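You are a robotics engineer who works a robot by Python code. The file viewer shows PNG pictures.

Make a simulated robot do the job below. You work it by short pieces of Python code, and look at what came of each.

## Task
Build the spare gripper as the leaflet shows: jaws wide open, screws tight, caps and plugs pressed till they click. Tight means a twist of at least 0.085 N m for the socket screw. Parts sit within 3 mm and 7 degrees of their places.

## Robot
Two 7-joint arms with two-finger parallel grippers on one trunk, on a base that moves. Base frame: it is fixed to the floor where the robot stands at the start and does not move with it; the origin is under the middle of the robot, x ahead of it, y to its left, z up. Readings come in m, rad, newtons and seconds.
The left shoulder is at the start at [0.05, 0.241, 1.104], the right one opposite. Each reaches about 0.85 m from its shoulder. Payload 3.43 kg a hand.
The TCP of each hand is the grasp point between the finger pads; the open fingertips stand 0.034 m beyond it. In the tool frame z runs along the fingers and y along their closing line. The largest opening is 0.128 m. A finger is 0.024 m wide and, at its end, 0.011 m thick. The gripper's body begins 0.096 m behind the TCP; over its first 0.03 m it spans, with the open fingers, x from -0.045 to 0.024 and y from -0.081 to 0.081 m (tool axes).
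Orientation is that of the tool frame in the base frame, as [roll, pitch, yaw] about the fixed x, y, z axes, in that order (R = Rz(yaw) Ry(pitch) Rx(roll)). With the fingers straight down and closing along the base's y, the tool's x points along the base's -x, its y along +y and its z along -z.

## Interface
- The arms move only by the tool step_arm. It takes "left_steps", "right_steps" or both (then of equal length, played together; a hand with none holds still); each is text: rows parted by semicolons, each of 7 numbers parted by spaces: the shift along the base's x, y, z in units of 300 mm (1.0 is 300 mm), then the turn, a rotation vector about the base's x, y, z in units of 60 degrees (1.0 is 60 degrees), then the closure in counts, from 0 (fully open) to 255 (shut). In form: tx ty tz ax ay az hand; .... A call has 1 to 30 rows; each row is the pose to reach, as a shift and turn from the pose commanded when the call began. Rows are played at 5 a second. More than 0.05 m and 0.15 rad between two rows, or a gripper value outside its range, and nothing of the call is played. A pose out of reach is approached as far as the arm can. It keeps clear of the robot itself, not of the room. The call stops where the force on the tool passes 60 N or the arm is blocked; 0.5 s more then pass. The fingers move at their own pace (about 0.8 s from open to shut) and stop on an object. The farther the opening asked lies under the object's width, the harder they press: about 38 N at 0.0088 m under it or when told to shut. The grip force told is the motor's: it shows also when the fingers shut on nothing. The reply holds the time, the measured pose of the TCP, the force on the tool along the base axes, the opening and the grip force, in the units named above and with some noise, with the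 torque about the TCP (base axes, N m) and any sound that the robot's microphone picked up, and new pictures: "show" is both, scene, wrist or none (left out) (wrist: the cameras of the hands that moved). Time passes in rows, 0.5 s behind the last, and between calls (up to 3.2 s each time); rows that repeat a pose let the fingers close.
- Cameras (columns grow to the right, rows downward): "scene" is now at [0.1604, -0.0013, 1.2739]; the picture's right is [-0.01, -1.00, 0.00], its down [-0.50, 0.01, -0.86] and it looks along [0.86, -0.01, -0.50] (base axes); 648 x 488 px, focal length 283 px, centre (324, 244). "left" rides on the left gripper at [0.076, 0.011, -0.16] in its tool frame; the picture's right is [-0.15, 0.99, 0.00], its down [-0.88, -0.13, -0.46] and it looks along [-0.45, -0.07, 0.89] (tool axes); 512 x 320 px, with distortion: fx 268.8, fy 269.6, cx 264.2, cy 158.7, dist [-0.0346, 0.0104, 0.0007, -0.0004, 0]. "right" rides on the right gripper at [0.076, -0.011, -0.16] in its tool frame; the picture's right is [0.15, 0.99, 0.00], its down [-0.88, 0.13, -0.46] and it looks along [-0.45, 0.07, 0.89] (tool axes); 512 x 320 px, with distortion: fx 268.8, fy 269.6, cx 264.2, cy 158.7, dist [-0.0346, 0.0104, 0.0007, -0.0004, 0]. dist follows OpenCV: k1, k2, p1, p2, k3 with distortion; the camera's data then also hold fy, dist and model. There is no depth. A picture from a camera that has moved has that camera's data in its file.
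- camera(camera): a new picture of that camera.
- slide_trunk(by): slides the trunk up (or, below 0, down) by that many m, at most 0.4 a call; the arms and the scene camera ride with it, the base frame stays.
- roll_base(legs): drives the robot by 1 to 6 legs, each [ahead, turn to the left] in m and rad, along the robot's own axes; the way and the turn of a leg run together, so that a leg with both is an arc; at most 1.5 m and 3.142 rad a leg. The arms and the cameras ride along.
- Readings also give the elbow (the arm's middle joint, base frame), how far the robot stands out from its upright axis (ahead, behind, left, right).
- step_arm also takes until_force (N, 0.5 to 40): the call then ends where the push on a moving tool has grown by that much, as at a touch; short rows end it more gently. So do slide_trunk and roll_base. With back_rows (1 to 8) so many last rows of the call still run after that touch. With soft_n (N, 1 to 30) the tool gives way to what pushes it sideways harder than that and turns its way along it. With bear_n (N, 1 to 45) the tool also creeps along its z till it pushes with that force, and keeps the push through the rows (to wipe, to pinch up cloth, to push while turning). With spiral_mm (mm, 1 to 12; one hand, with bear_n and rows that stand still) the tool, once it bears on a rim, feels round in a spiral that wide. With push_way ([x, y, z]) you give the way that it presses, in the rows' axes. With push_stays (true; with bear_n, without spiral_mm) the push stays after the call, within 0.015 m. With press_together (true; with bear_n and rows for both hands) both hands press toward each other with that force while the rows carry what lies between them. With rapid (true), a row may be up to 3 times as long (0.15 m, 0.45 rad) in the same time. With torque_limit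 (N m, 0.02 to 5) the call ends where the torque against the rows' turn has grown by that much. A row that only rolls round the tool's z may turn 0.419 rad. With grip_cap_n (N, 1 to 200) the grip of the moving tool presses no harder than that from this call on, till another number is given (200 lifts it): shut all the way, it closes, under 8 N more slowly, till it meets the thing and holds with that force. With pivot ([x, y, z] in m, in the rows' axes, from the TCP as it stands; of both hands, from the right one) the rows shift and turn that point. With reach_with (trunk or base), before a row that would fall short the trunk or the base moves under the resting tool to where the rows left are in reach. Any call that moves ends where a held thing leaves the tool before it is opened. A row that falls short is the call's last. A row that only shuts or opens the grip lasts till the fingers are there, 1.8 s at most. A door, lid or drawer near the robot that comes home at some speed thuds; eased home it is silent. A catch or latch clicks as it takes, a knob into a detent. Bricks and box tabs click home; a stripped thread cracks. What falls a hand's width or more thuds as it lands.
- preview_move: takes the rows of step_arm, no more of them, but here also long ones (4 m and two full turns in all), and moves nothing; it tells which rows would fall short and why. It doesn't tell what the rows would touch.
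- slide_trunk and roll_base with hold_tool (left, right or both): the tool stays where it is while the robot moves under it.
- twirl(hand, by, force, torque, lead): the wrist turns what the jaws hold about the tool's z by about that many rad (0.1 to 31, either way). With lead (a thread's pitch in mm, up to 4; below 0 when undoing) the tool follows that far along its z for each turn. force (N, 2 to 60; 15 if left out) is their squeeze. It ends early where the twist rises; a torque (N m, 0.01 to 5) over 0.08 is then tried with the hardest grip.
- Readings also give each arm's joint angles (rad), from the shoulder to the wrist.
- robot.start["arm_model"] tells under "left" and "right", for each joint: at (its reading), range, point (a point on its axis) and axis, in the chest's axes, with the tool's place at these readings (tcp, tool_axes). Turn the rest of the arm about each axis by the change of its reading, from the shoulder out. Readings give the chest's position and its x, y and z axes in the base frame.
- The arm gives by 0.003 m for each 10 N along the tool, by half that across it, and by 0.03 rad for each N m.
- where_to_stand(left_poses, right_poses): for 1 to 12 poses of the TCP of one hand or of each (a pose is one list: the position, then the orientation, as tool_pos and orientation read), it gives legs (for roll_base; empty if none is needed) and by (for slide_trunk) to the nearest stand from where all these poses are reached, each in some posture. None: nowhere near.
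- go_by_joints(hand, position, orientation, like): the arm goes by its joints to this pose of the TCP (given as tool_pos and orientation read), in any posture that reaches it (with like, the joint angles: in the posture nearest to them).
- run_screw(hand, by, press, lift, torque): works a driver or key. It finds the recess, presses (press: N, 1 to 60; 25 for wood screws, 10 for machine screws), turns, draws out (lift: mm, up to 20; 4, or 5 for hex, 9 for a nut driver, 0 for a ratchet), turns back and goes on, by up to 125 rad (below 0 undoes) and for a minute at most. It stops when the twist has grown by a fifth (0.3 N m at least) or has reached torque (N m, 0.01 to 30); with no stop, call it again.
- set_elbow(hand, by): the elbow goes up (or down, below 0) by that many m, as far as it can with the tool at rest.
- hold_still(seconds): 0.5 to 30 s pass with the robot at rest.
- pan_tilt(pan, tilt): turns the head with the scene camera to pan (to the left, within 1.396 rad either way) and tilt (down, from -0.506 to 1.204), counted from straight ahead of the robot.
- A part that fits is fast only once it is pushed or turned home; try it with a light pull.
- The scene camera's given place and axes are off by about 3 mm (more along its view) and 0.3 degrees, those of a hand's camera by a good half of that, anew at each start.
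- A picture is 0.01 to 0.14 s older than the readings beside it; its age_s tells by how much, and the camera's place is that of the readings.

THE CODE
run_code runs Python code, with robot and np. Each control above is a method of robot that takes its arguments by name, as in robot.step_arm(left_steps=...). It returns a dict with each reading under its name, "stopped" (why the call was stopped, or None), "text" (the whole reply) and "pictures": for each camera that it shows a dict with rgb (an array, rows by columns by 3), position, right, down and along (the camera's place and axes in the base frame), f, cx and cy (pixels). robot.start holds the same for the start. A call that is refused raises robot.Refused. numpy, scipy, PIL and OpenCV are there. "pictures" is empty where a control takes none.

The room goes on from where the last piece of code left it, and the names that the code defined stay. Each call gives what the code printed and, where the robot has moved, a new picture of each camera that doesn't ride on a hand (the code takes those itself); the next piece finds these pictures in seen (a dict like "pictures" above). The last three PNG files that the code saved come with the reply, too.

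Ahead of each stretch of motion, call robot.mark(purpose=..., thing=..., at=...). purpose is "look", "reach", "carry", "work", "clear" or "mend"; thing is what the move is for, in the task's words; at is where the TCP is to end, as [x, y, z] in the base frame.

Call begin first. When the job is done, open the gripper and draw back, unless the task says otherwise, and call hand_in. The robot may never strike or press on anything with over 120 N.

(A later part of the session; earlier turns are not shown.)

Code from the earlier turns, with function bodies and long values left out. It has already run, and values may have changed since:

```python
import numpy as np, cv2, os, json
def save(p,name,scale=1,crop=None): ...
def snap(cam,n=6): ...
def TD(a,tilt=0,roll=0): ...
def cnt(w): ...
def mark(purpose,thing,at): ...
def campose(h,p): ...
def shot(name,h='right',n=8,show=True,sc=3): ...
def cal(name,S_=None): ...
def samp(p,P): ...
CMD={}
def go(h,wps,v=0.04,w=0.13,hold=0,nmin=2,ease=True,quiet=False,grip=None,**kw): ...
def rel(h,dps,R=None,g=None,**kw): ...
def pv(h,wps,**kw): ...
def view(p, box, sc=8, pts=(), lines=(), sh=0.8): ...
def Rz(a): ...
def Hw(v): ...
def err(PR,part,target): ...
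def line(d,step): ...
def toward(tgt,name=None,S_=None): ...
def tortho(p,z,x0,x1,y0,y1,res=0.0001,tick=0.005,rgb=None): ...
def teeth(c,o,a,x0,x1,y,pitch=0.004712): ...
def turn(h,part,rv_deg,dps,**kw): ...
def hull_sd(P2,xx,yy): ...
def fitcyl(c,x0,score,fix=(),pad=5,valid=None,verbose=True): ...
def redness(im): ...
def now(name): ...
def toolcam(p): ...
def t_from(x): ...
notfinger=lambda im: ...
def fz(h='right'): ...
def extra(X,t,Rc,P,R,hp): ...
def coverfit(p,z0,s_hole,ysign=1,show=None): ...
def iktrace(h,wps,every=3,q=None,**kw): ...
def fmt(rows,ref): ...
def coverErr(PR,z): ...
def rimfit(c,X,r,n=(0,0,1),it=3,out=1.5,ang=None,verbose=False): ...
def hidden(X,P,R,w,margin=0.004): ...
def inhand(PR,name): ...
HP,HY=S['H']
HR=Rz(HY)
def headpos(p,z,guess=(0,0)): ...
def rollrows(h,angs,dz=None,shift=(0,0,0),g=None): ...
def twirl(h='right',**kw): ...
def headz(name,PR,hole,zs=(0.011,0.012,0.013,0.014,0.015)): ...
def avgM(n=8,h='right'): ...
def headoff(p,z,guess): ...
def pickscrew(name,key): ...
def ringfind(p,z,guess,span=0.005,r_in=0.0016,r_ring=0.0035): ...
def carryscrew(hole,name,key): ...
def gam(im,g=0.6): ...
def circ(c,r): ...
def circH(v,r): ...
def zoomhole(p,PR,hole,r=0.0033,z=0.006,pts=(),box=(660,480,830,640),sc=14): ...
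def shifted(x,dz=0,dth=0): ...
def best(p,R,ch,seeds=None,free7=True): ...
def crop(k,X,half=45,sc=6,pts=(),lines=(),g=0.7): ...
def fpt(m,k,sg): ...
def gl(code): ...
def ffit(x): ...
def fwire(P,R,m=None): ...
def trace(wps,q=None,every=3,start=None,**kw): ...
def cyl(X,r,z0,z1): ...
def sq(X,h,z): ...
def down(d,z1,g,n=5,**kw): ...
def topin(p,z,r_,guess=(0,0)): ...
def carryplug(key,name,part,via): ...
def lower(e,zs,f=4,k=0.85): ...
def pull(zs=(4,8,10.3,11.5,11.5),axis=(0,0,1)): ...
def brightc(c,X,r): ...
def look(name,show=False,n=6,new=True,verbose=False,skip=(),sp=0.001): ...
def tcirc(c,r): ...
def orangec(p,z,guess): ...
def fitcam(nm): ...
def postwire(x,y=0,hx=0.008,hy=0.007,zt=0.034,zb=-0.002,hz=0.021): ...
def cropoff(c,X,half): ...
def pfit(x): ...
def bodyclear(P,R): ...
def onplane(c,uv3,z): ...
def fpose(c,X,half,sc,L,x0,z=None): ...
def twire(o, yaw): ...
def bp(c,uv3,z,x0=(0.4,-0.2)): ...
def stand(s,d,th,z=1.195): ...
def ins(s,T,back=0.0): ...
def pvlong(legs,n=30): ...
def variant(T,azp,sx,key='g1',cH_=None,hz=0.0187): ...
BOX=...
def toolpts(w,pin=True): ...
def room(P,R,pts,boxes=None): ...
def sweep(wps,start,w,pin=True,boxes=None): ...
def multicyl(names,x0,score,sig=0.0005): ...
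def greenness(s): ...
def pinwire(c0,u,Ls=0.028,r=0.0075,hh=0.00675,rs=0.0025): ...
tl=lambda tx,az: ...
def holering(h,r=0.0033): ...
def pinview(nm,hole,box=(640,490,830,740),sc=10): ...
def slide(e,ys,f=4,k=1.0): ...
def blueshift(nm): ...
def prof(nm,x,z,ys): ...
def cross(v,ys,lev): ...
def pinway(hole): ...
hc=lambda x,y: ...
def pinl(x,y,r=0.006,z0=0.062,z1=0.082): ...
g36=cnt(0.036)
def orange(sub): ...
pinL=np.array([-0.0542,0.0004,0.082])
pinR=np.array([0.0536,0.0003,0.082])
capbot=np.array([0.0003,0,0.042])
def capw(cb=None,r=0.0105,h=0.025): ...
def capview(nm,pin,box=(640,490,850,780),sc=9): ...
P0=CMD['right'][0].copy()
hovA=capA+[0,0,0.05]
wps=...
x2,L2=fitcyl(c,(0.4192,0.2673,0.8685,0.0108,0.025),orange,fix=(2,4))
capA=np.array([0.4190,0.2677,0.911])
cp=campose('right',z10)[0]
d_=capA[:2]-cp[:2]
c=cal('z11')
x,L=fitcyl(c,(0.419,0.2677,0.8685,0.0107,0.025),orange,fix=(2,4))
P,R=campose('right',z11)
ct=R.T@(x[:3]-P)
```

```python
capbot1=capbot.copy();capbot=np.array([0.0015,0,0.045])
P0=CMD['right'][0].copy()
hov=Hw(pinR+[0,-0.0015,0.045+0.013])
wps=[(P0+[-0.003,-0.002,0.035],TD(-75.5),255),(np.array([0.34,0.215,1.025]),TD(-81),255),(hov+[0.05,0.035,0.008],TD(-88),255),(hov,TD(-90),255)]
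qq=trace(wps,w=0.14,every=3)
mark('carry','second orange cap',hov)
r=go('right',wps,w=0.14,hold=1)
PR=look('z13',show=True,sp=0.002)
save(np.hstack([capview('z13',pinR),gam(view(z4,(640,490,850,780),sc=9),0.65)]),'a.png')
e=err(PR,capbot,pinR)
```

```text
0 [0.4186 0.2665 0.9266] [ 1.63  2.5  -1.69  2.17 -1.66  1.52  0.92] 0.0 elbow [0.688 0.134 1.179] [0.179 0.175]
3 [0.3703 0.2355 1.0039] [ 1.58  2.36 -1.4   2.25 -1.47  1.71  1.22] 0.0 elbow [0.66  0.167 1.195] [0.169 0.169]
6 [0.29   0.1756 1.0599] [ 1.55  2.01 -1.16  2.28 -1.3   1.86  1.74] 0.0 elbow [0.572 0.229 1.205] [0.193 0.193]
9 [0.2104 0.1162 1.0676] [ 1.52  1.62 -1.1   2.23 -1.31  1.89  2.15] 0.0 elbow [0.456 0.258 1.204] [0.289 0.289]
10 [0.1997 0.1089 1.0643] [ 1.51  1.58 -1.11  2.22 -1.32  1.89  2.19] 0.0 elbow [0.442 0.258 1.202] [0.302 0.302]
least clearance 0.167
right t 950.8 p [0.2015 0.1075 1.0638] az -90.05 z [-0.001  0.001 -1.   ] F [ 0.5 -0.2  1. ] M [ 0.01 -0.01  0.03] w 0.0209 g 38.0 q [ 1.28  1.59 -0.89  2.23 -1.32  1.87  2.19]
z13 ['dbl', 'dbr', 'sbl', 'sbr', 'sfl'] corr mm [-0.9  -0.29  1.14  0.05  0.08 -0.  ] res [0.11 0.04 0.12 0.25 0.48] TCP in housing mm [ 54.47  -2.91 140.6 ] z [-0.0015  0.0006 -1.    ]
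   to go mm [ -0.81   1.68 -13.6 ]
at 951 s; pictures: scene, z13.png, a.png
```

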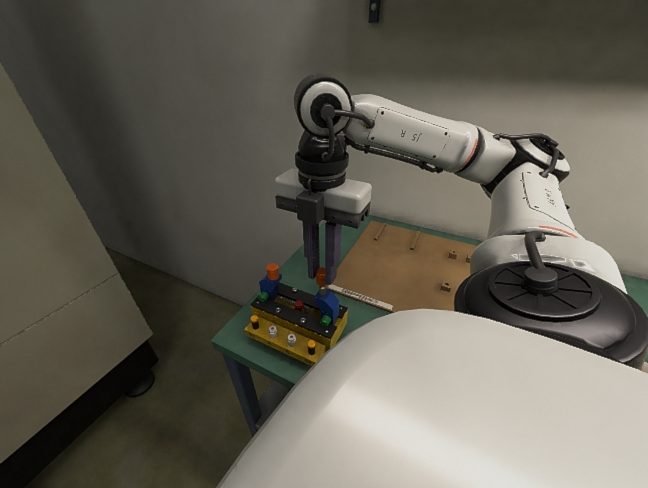

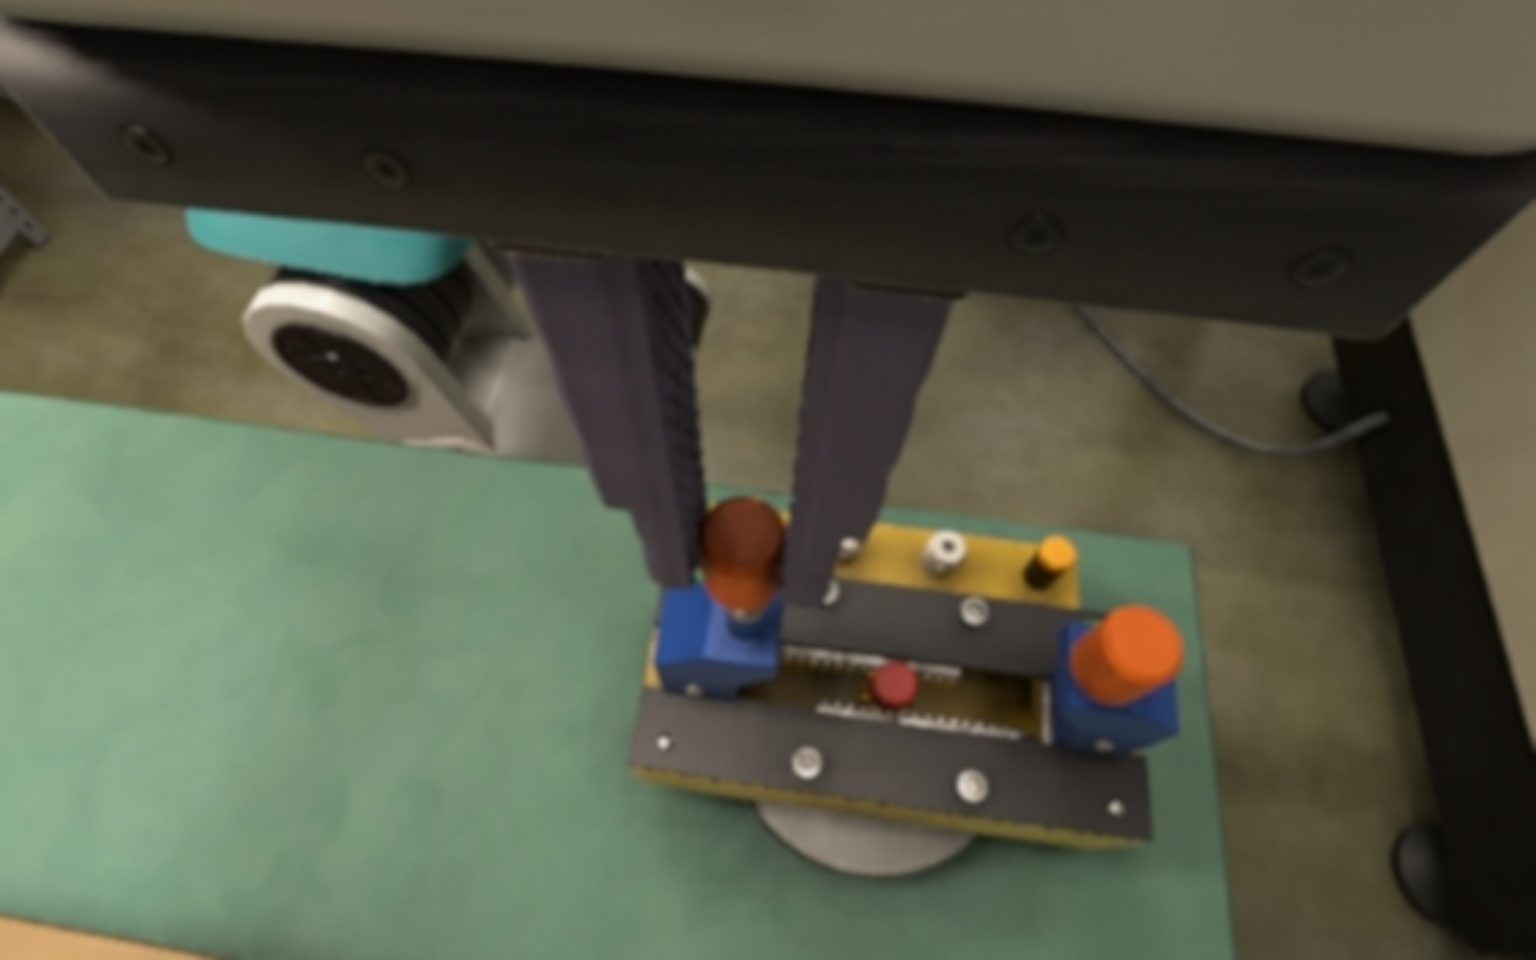

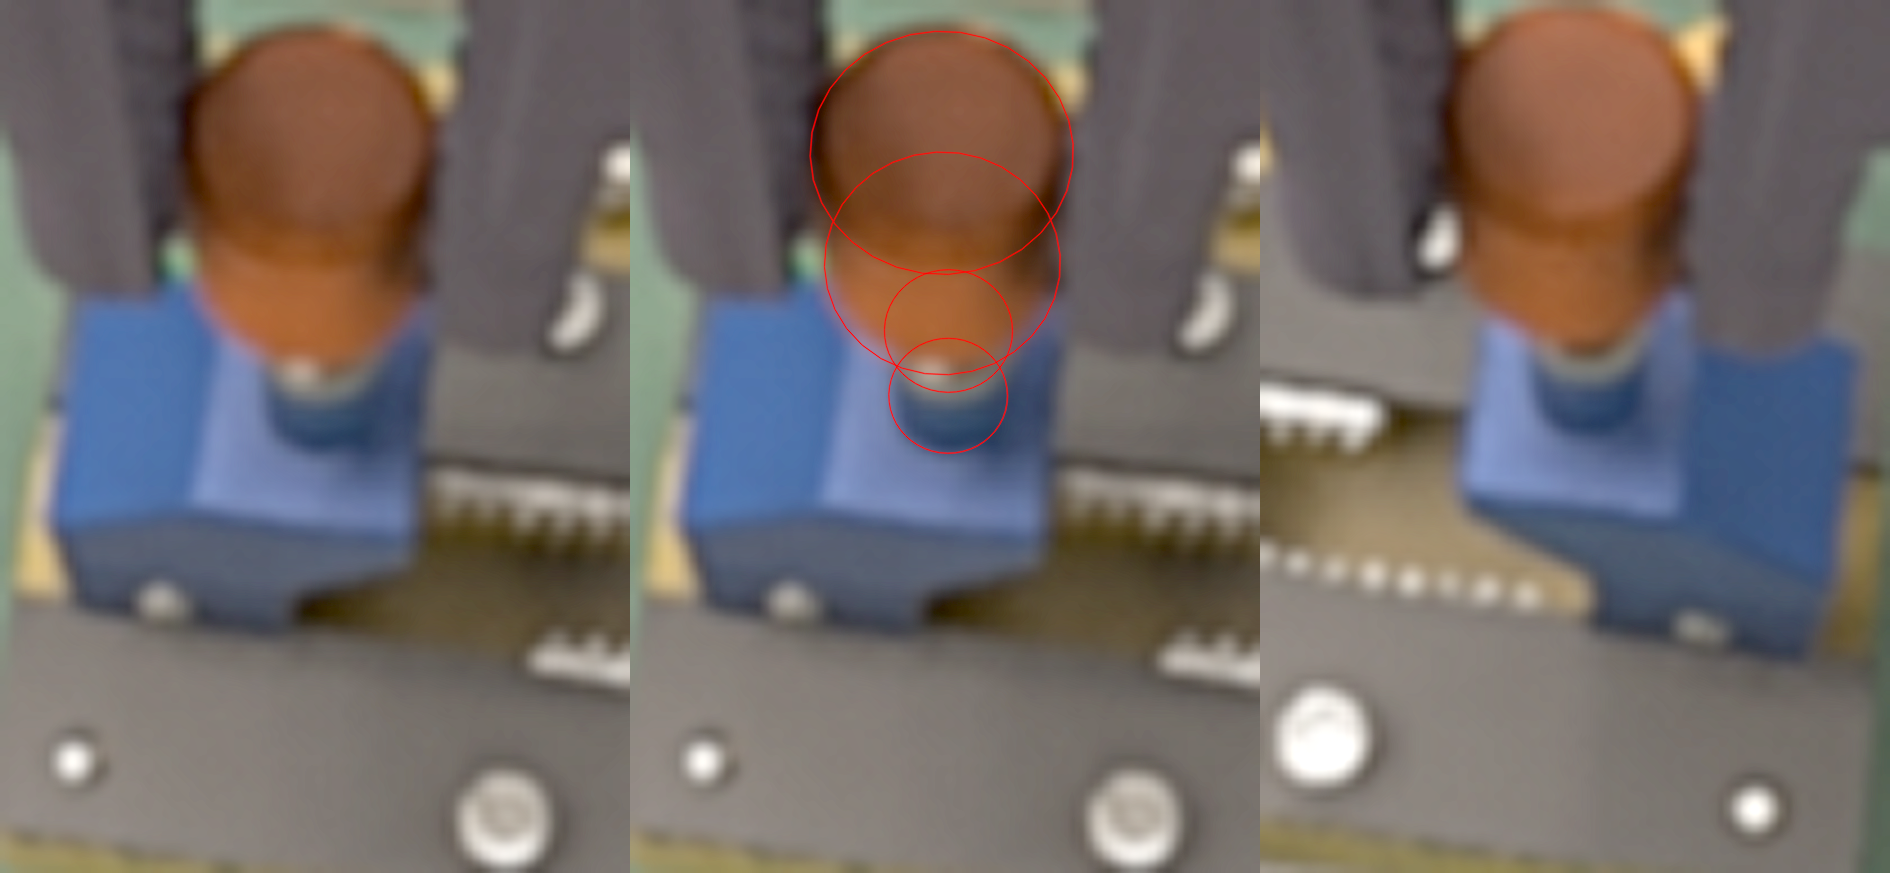

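```python
capbot=np.array([0.0008,0,0.045]);pinR=np.array([0.0533,0.0006,0.082])
mark('carry','second orange cap',Hw(pinR+[0,0,0.025]))
r=lower(np.array([0.0,0.0016,0]),[3,6.5,9.5,12,14,16,18,20.5,23,25.5,28,30,32,34,36,38],f=8,k=1)
PR=look('z14',sp=0.002)
save(capview('z14',pinR),'a.png')
e=err(PR,capbot,pinR)
```

```text
right t 954.6 p [0.1997 0.1095 1.032 ] az -90.00 z [-0.005 -0.    -1.   ] F [-0.  -0.1  0.6] M [-0.02  0.01  0.  ] w 0.0209 g 38.3 q [ 1.2   1.64 -0.95  2.26 -1.39  1.75  2.16]
   >> heard: snap
   >> stopped in row 16 (right hand): the force on the tool changed by as much as was asked; the commanded pose now lies on the row's line, as far along as the tool got
z14 ['dbl', 'dbr', 'sbl', 'sbr'] corr mm [ 0.33  0.56  0.03  0.02 -0.01  0.19] res [0.07 0.2  0.33 0.53] TCP in housing mm [ 53.85  -0.07 107.72] z [-0.0053 -0.0004 -1.    ]
   to go mm [-0.31 -0.11 19.28]
at 955 s; pictures: scene, a.png
```

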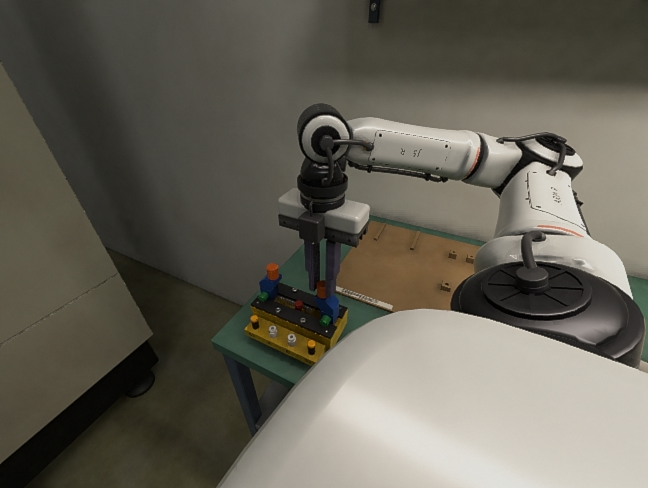

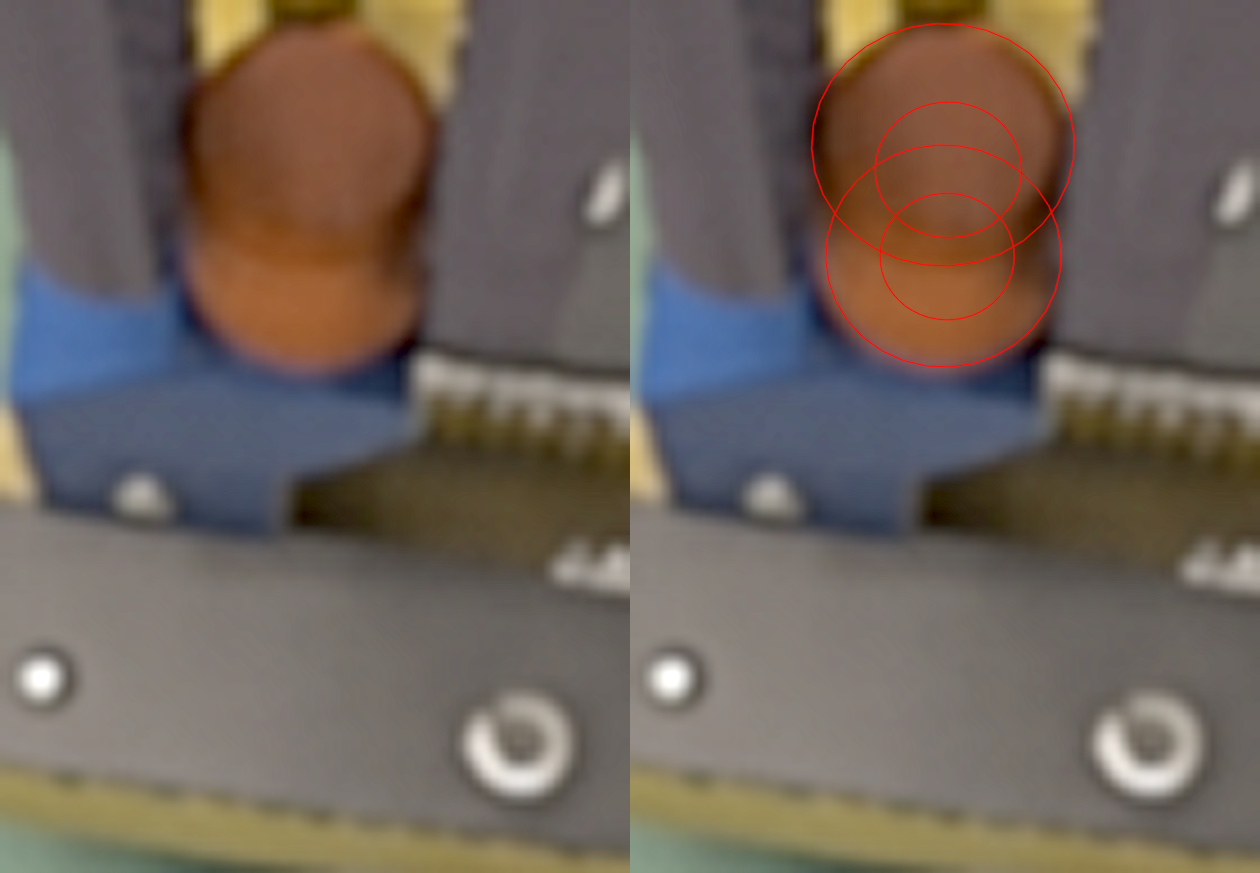

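```python
mark('work','second orange cap',PR[0]+[0,0,0.002])
r=pull((1.5,2.8,3.3,3.3,3.3))
PR=look('z15',sp=0.002)
save(gam(np.hstack([view(z14,(640,490,850,780),sc=9),view(z15,(640,490,850,780),sc=9)]),0.65),'a.png')
```

```text
right t 955.7 p [0.2005 0.1101 1.0334] az -89.99 z [-0.005 -0.001 -1.   ] F [-0.8  0.  -1.7] M [-0.01  0.03 -0.03] w 0.0209 g 38.1 q [ 1.21  1.64 -0.94  2.26 -1.39  1.75  2.16]
   >> left_mean force: [0.18, 0.16, 0.33]
   >> right_mean force: [0.56, 0.33, -2.49]
   rose mm 1.42
z15 ['dbl', 'dbr', 'sbl', 'sbr', 'sfl'] corr mm [-0.21  0.39  0.29  0.12  0.02  0.16] res [0.13 0.14 0.19 0.36 1.06] TCP in housing mm [ 54.11   0.35 109.39] z [-0.005  -0.0012 -1.    ]
at 956 s; pictures: scene, a.png
```

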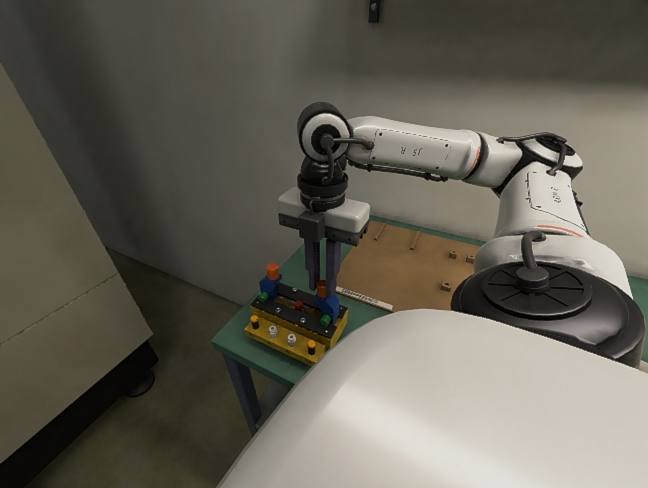

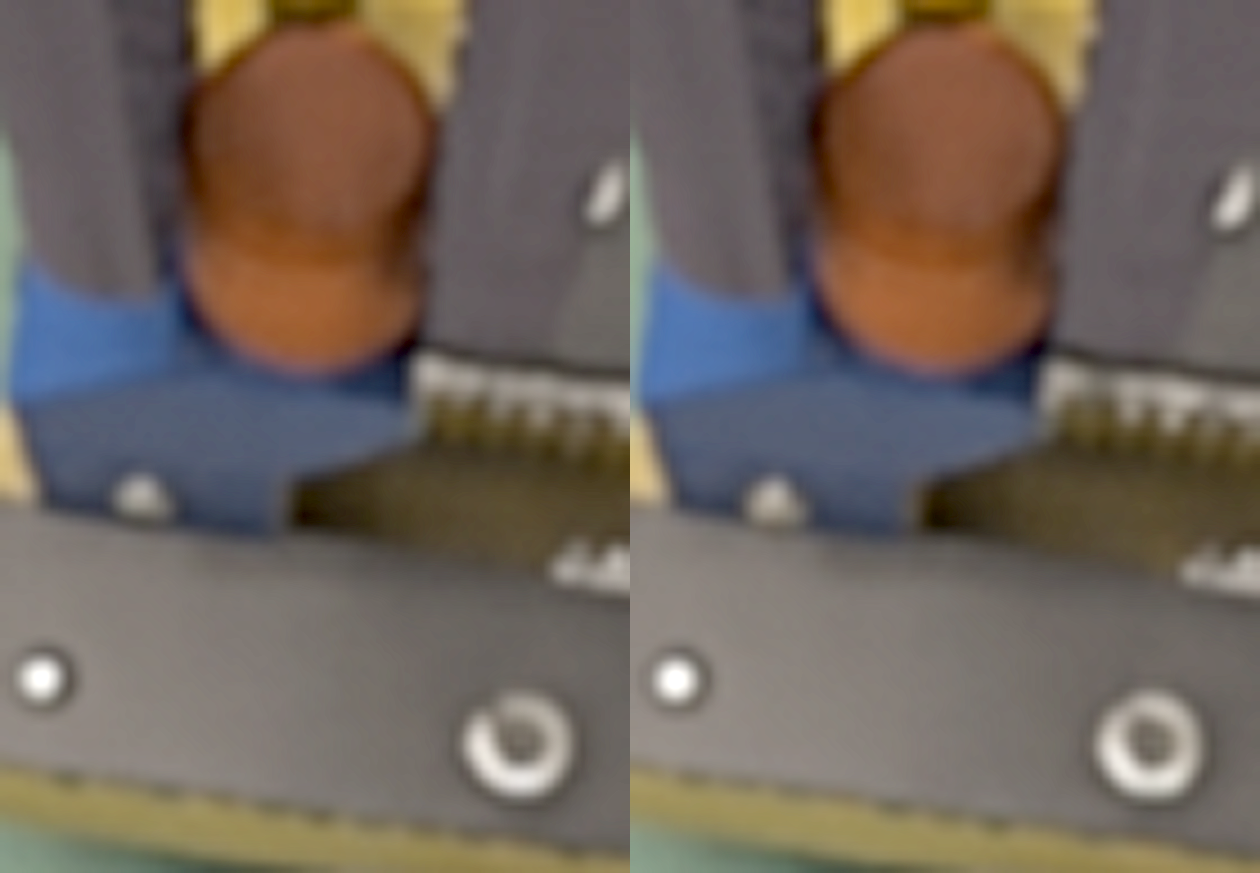

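```python
mark('work','second orange cap',Hw(pinR+[0,0,0.025]))
r=lower(np.zeros(3),[1,2,3.5,5,6.5,8,9.5],f=12,k=0.8)
PR=look('z16',sp=0.002)
P0=CMD['right'][0].copy();fin=Hw([0.050,-0.0895,0.195])
wps=[(P0+[0,0,0.034],TD(-90),cnt(0.036)),(P0+[0,-0.035,0.070],TD(-90),cnt(0.08)),(fin,TD(-90),0)]
qq=trace(wps,w=0.14,every=2)
pv('right',wps,w=0.14)
```

```text
right t 957.7 p [0.2001 0.1101 1.0319] az -90.00 z [-0.005 -0.001 -1.   ] F [-0.7 -0.5  1. ] M [-0.01  0.03  0.  ] w 0.0209 g 37.9 q [ 1.2   1.64 -0.94  2.26 -1.39  1.75  2.16]
   >> stopped in row 7 (right hand): the force on the tool changed by as much as was asked; the commanded pose now lies on the row's line, as far along as the tool got
z16 ['dbl', 'dbr', 'sbl', 'sbr', 'sfl'] corr mm [-0.32  0.31  0.29  0.13  0.08  0.43] res [0.23 0.15 0.43 0.39 1.3 ] TCP in housing mm [ 53.6    0.23 107.86] z [-0.0053 -0.0008 -1.    ]
0 [0.2001 0.1101 1.0481] [ 1.23  1.61 -0.91  2.24 -1.36  1.81  2.17] 0.0 elbow [0.452 0.257 1.209] [0.294 0.294]
2 [0.1999 0.0683 1.1054] [ 1.56  1.42 -1.    2.23 -1.2   2.01  2.4 ] 0.0 elbow [0.396 0.254 1.208] [0.348 0.348]
4 [0.1965 0.0206 1.1193] [ 1.71  1.26 -1.1   2.25 -1.13  2.    2.61] 0.0 elbow [0.349 0.243 1.222] [0.393 0.398]
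least clearance 0.294
5 rows: every row is in reach
at 958 s; pictures: scene
```

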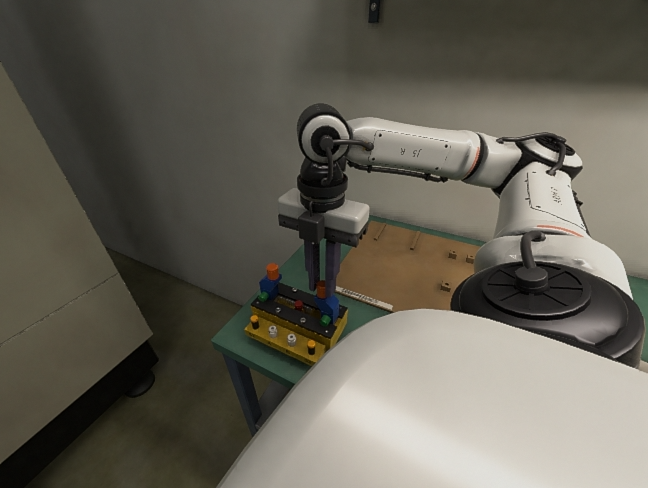

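```python
mark('clear','second orange cap',fin)
r=rel('right',[[0,0,0]],g=cnt(0.034))
r=go('right',wps,v=0.028,w=0.14,hold=1)
PR=look('z17',show=True,sp=0.002)
sc_=snap('scene',8)
save(gam(cv2.resize(sc_['rgb'][245:375,225:375],None,fx=8,fy=8,interpolation=cv2.INTER_CUBIC),0.7),'a.png')
```

```text
right t 958.4 p [0.1995 0.1099 1.0304] az -90.04 z [-0.004 -0.    -1.   ] F [ 0.1  1.8 -0.2] M [0.01 0.01 0.  ] w 0.0349 g 0.1 q [ 1.2   1.64 -0.95  2.26 -1.39  1.74  2.16]
   >> left_mean force: [-0.15, 0.1, -0.14]
   >> right_mean force: [0.09, 0.01, 0.55]
right t 960.4 p [0.196  0.0203 1.1192] az -90.20 z [ 0.003  0.004 -1.   ] F [-0.3  0.4 -0.8] M [0.01 0.01 0.01] w 0.1278 g 0.1 q [ 1.71  1.26 -1.11  2.25 -1.13  2.    2.61]
z17 ['dfl', 'dfr', 'sfl', 'sfr'] corr mm [-0.    0.08  0.78  0.02  0.    0.32] res [0.11 0.15 0.13 0.19] TCP in housing mm [ 49.55 -89.76 195.66] z [ 0.0033  0.0042 -1.    ]
at 960 s; pictures: scene, z17.png, a.png
```

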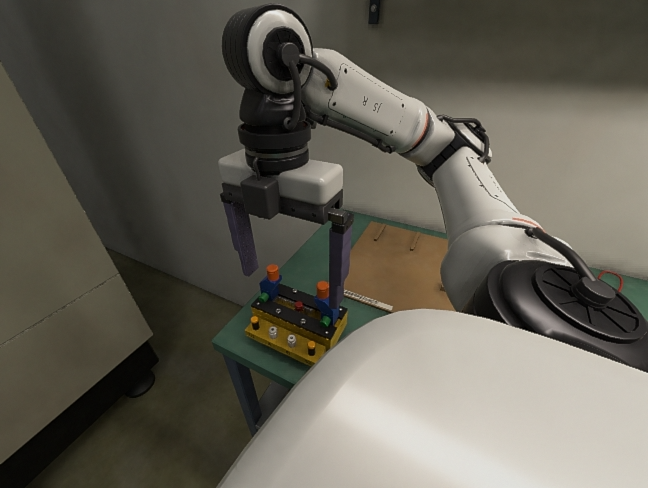

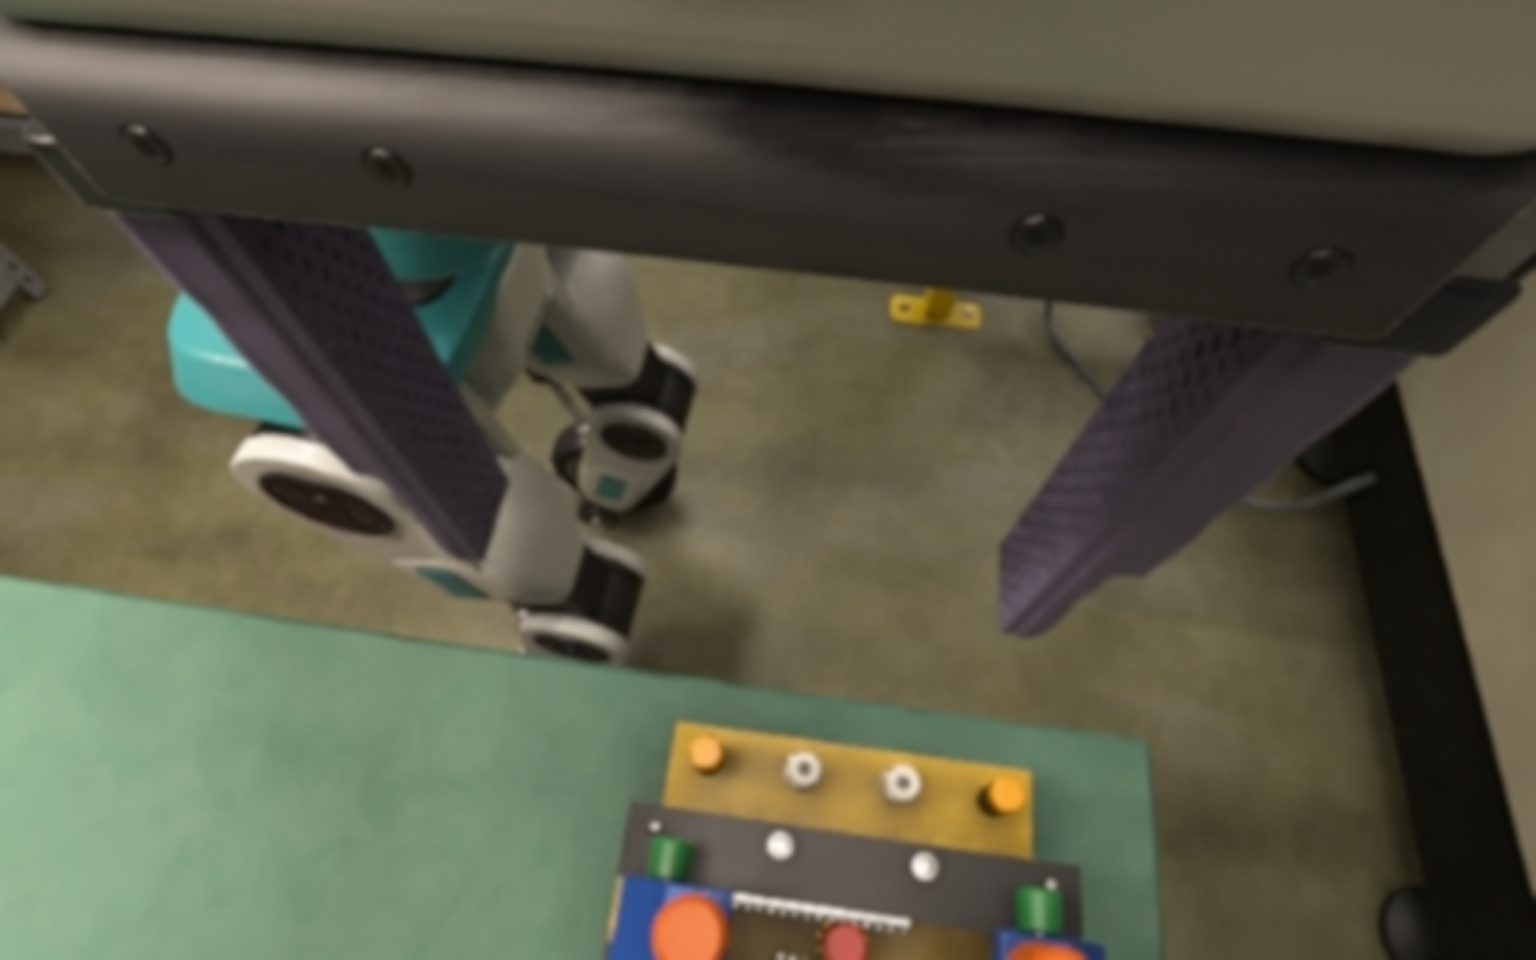

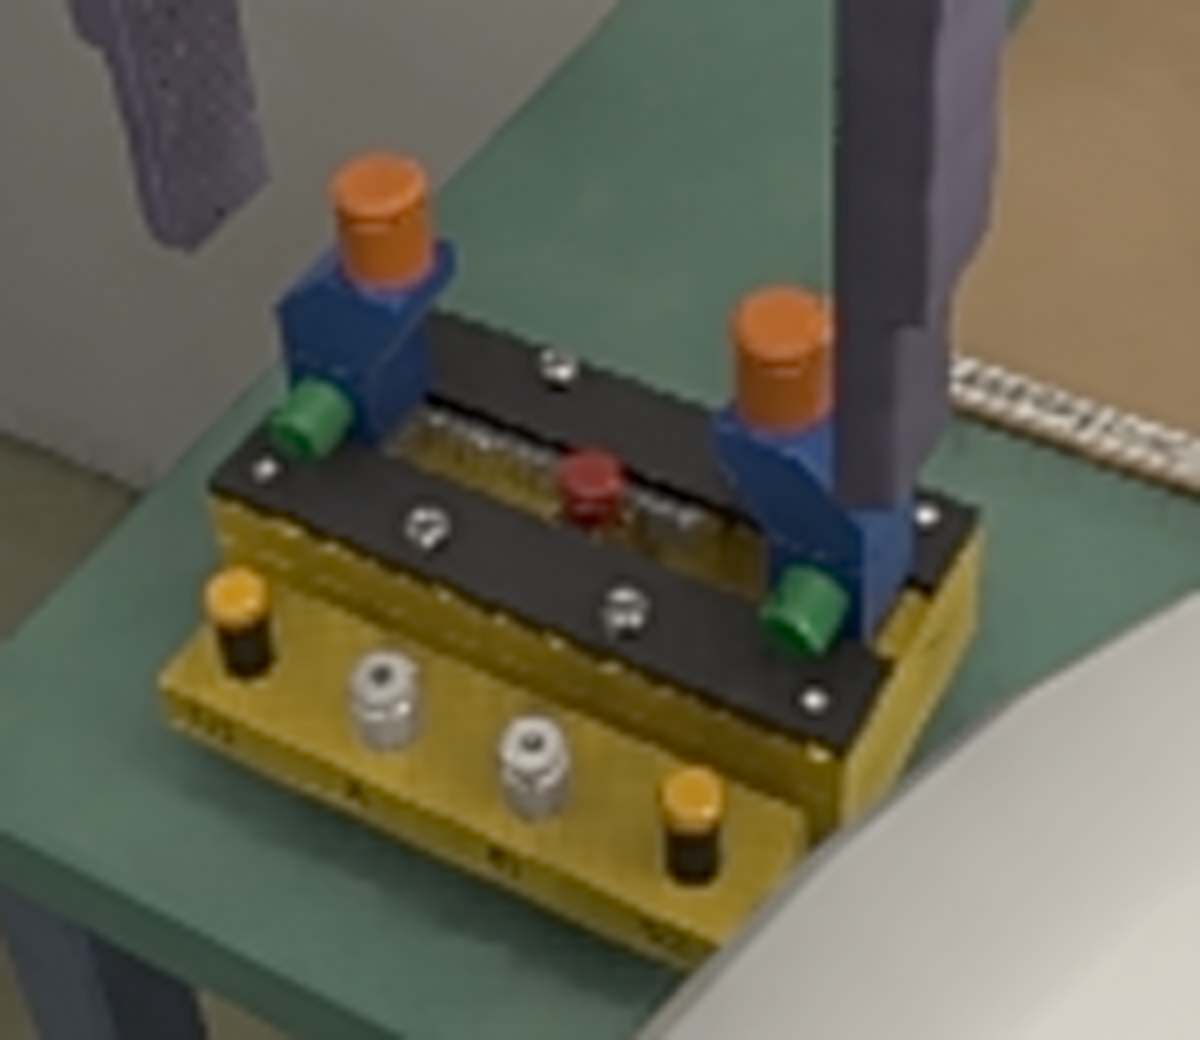

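```python
c=fitcam('z17');ims=[]
for x in (0.0688,-0.0695):
    X=Hw([x,-0.02,0.02])
    ims.append(np.vstack([crop(c,X,half=20,sc=12,g=0.55),crop(c,X,half=20,sc=12,g=0.55,lines=[hc(x,-0.0133),hc(x,-0.0273)])]))
c=fitcam('y11');X=Hw([-0.0695,-0.02,0.02])
ims.append(np.vstack([crop(c,X,half=30,sc=8,g=0.55),crop(c,X,half=30,sc=8,g=0.55,lines=[hc(-0.0695,-0.0133),hc(-0.0695,-0.0273)])]))
save(np.hstack(ims),'a.png')
# head centres in the plane z=19.7
c=fitcam('z17')
for x in (0.0688,-0.0695):
    g=np.arange(-0.013,0.013,0.0002);xx,yy=np.meshgrid(g,g)
    Xs=np.stack([x+xx,-0.0203+yy,0*xx+0.0197],-1)
    I=samp(c,HP+Xs@HR.T)
    s=(I[...,1]-(I[...,0]+I[...,2])/2)/(I.sum(-1)/3+10);w=np.clip((s-0.15)/0.15,0,1)
    rows_=w.mean(1);print('centre',round((x+(w*xx).sum()/w.sum())*1e3,2),round((-0.0203+(w*yy).sum()/w.sum())*1e3,2),'y span',np.round((-0.0203+g[rows_>0.5*rows_.max()][[0,-1]])*1e3,1))
```

```text
centre 69.08 -20.82 y span [-27.7 -13.7]
centre -68.94 -21.64 y span [-28.9 -14.3]
at 960 s; pictures: a.png
```

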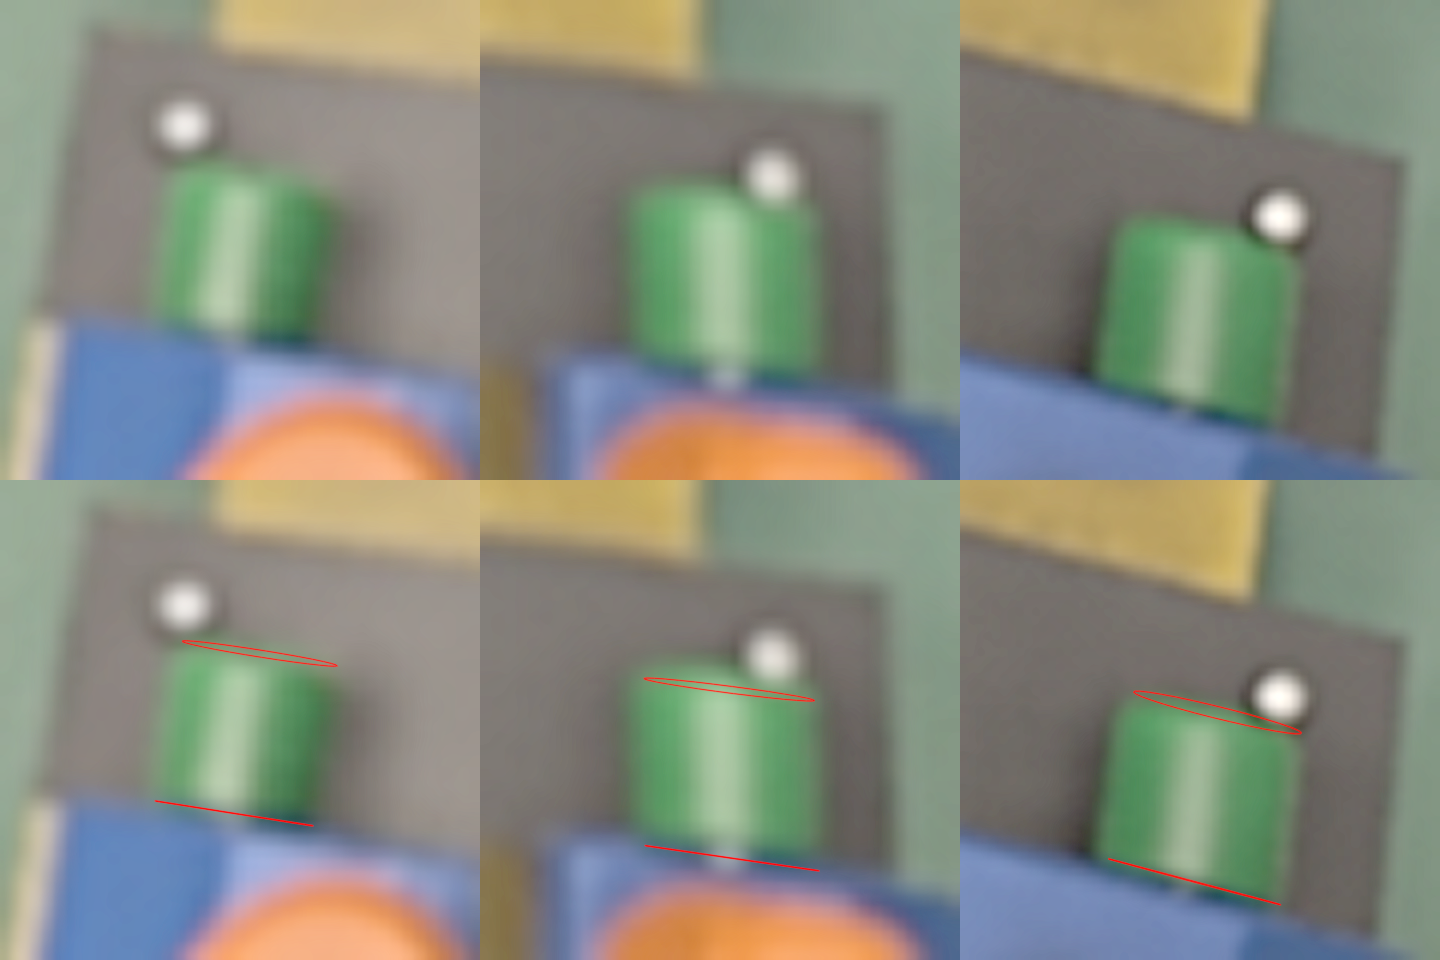

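Request:
hand_in()

```text
Handed in.
```

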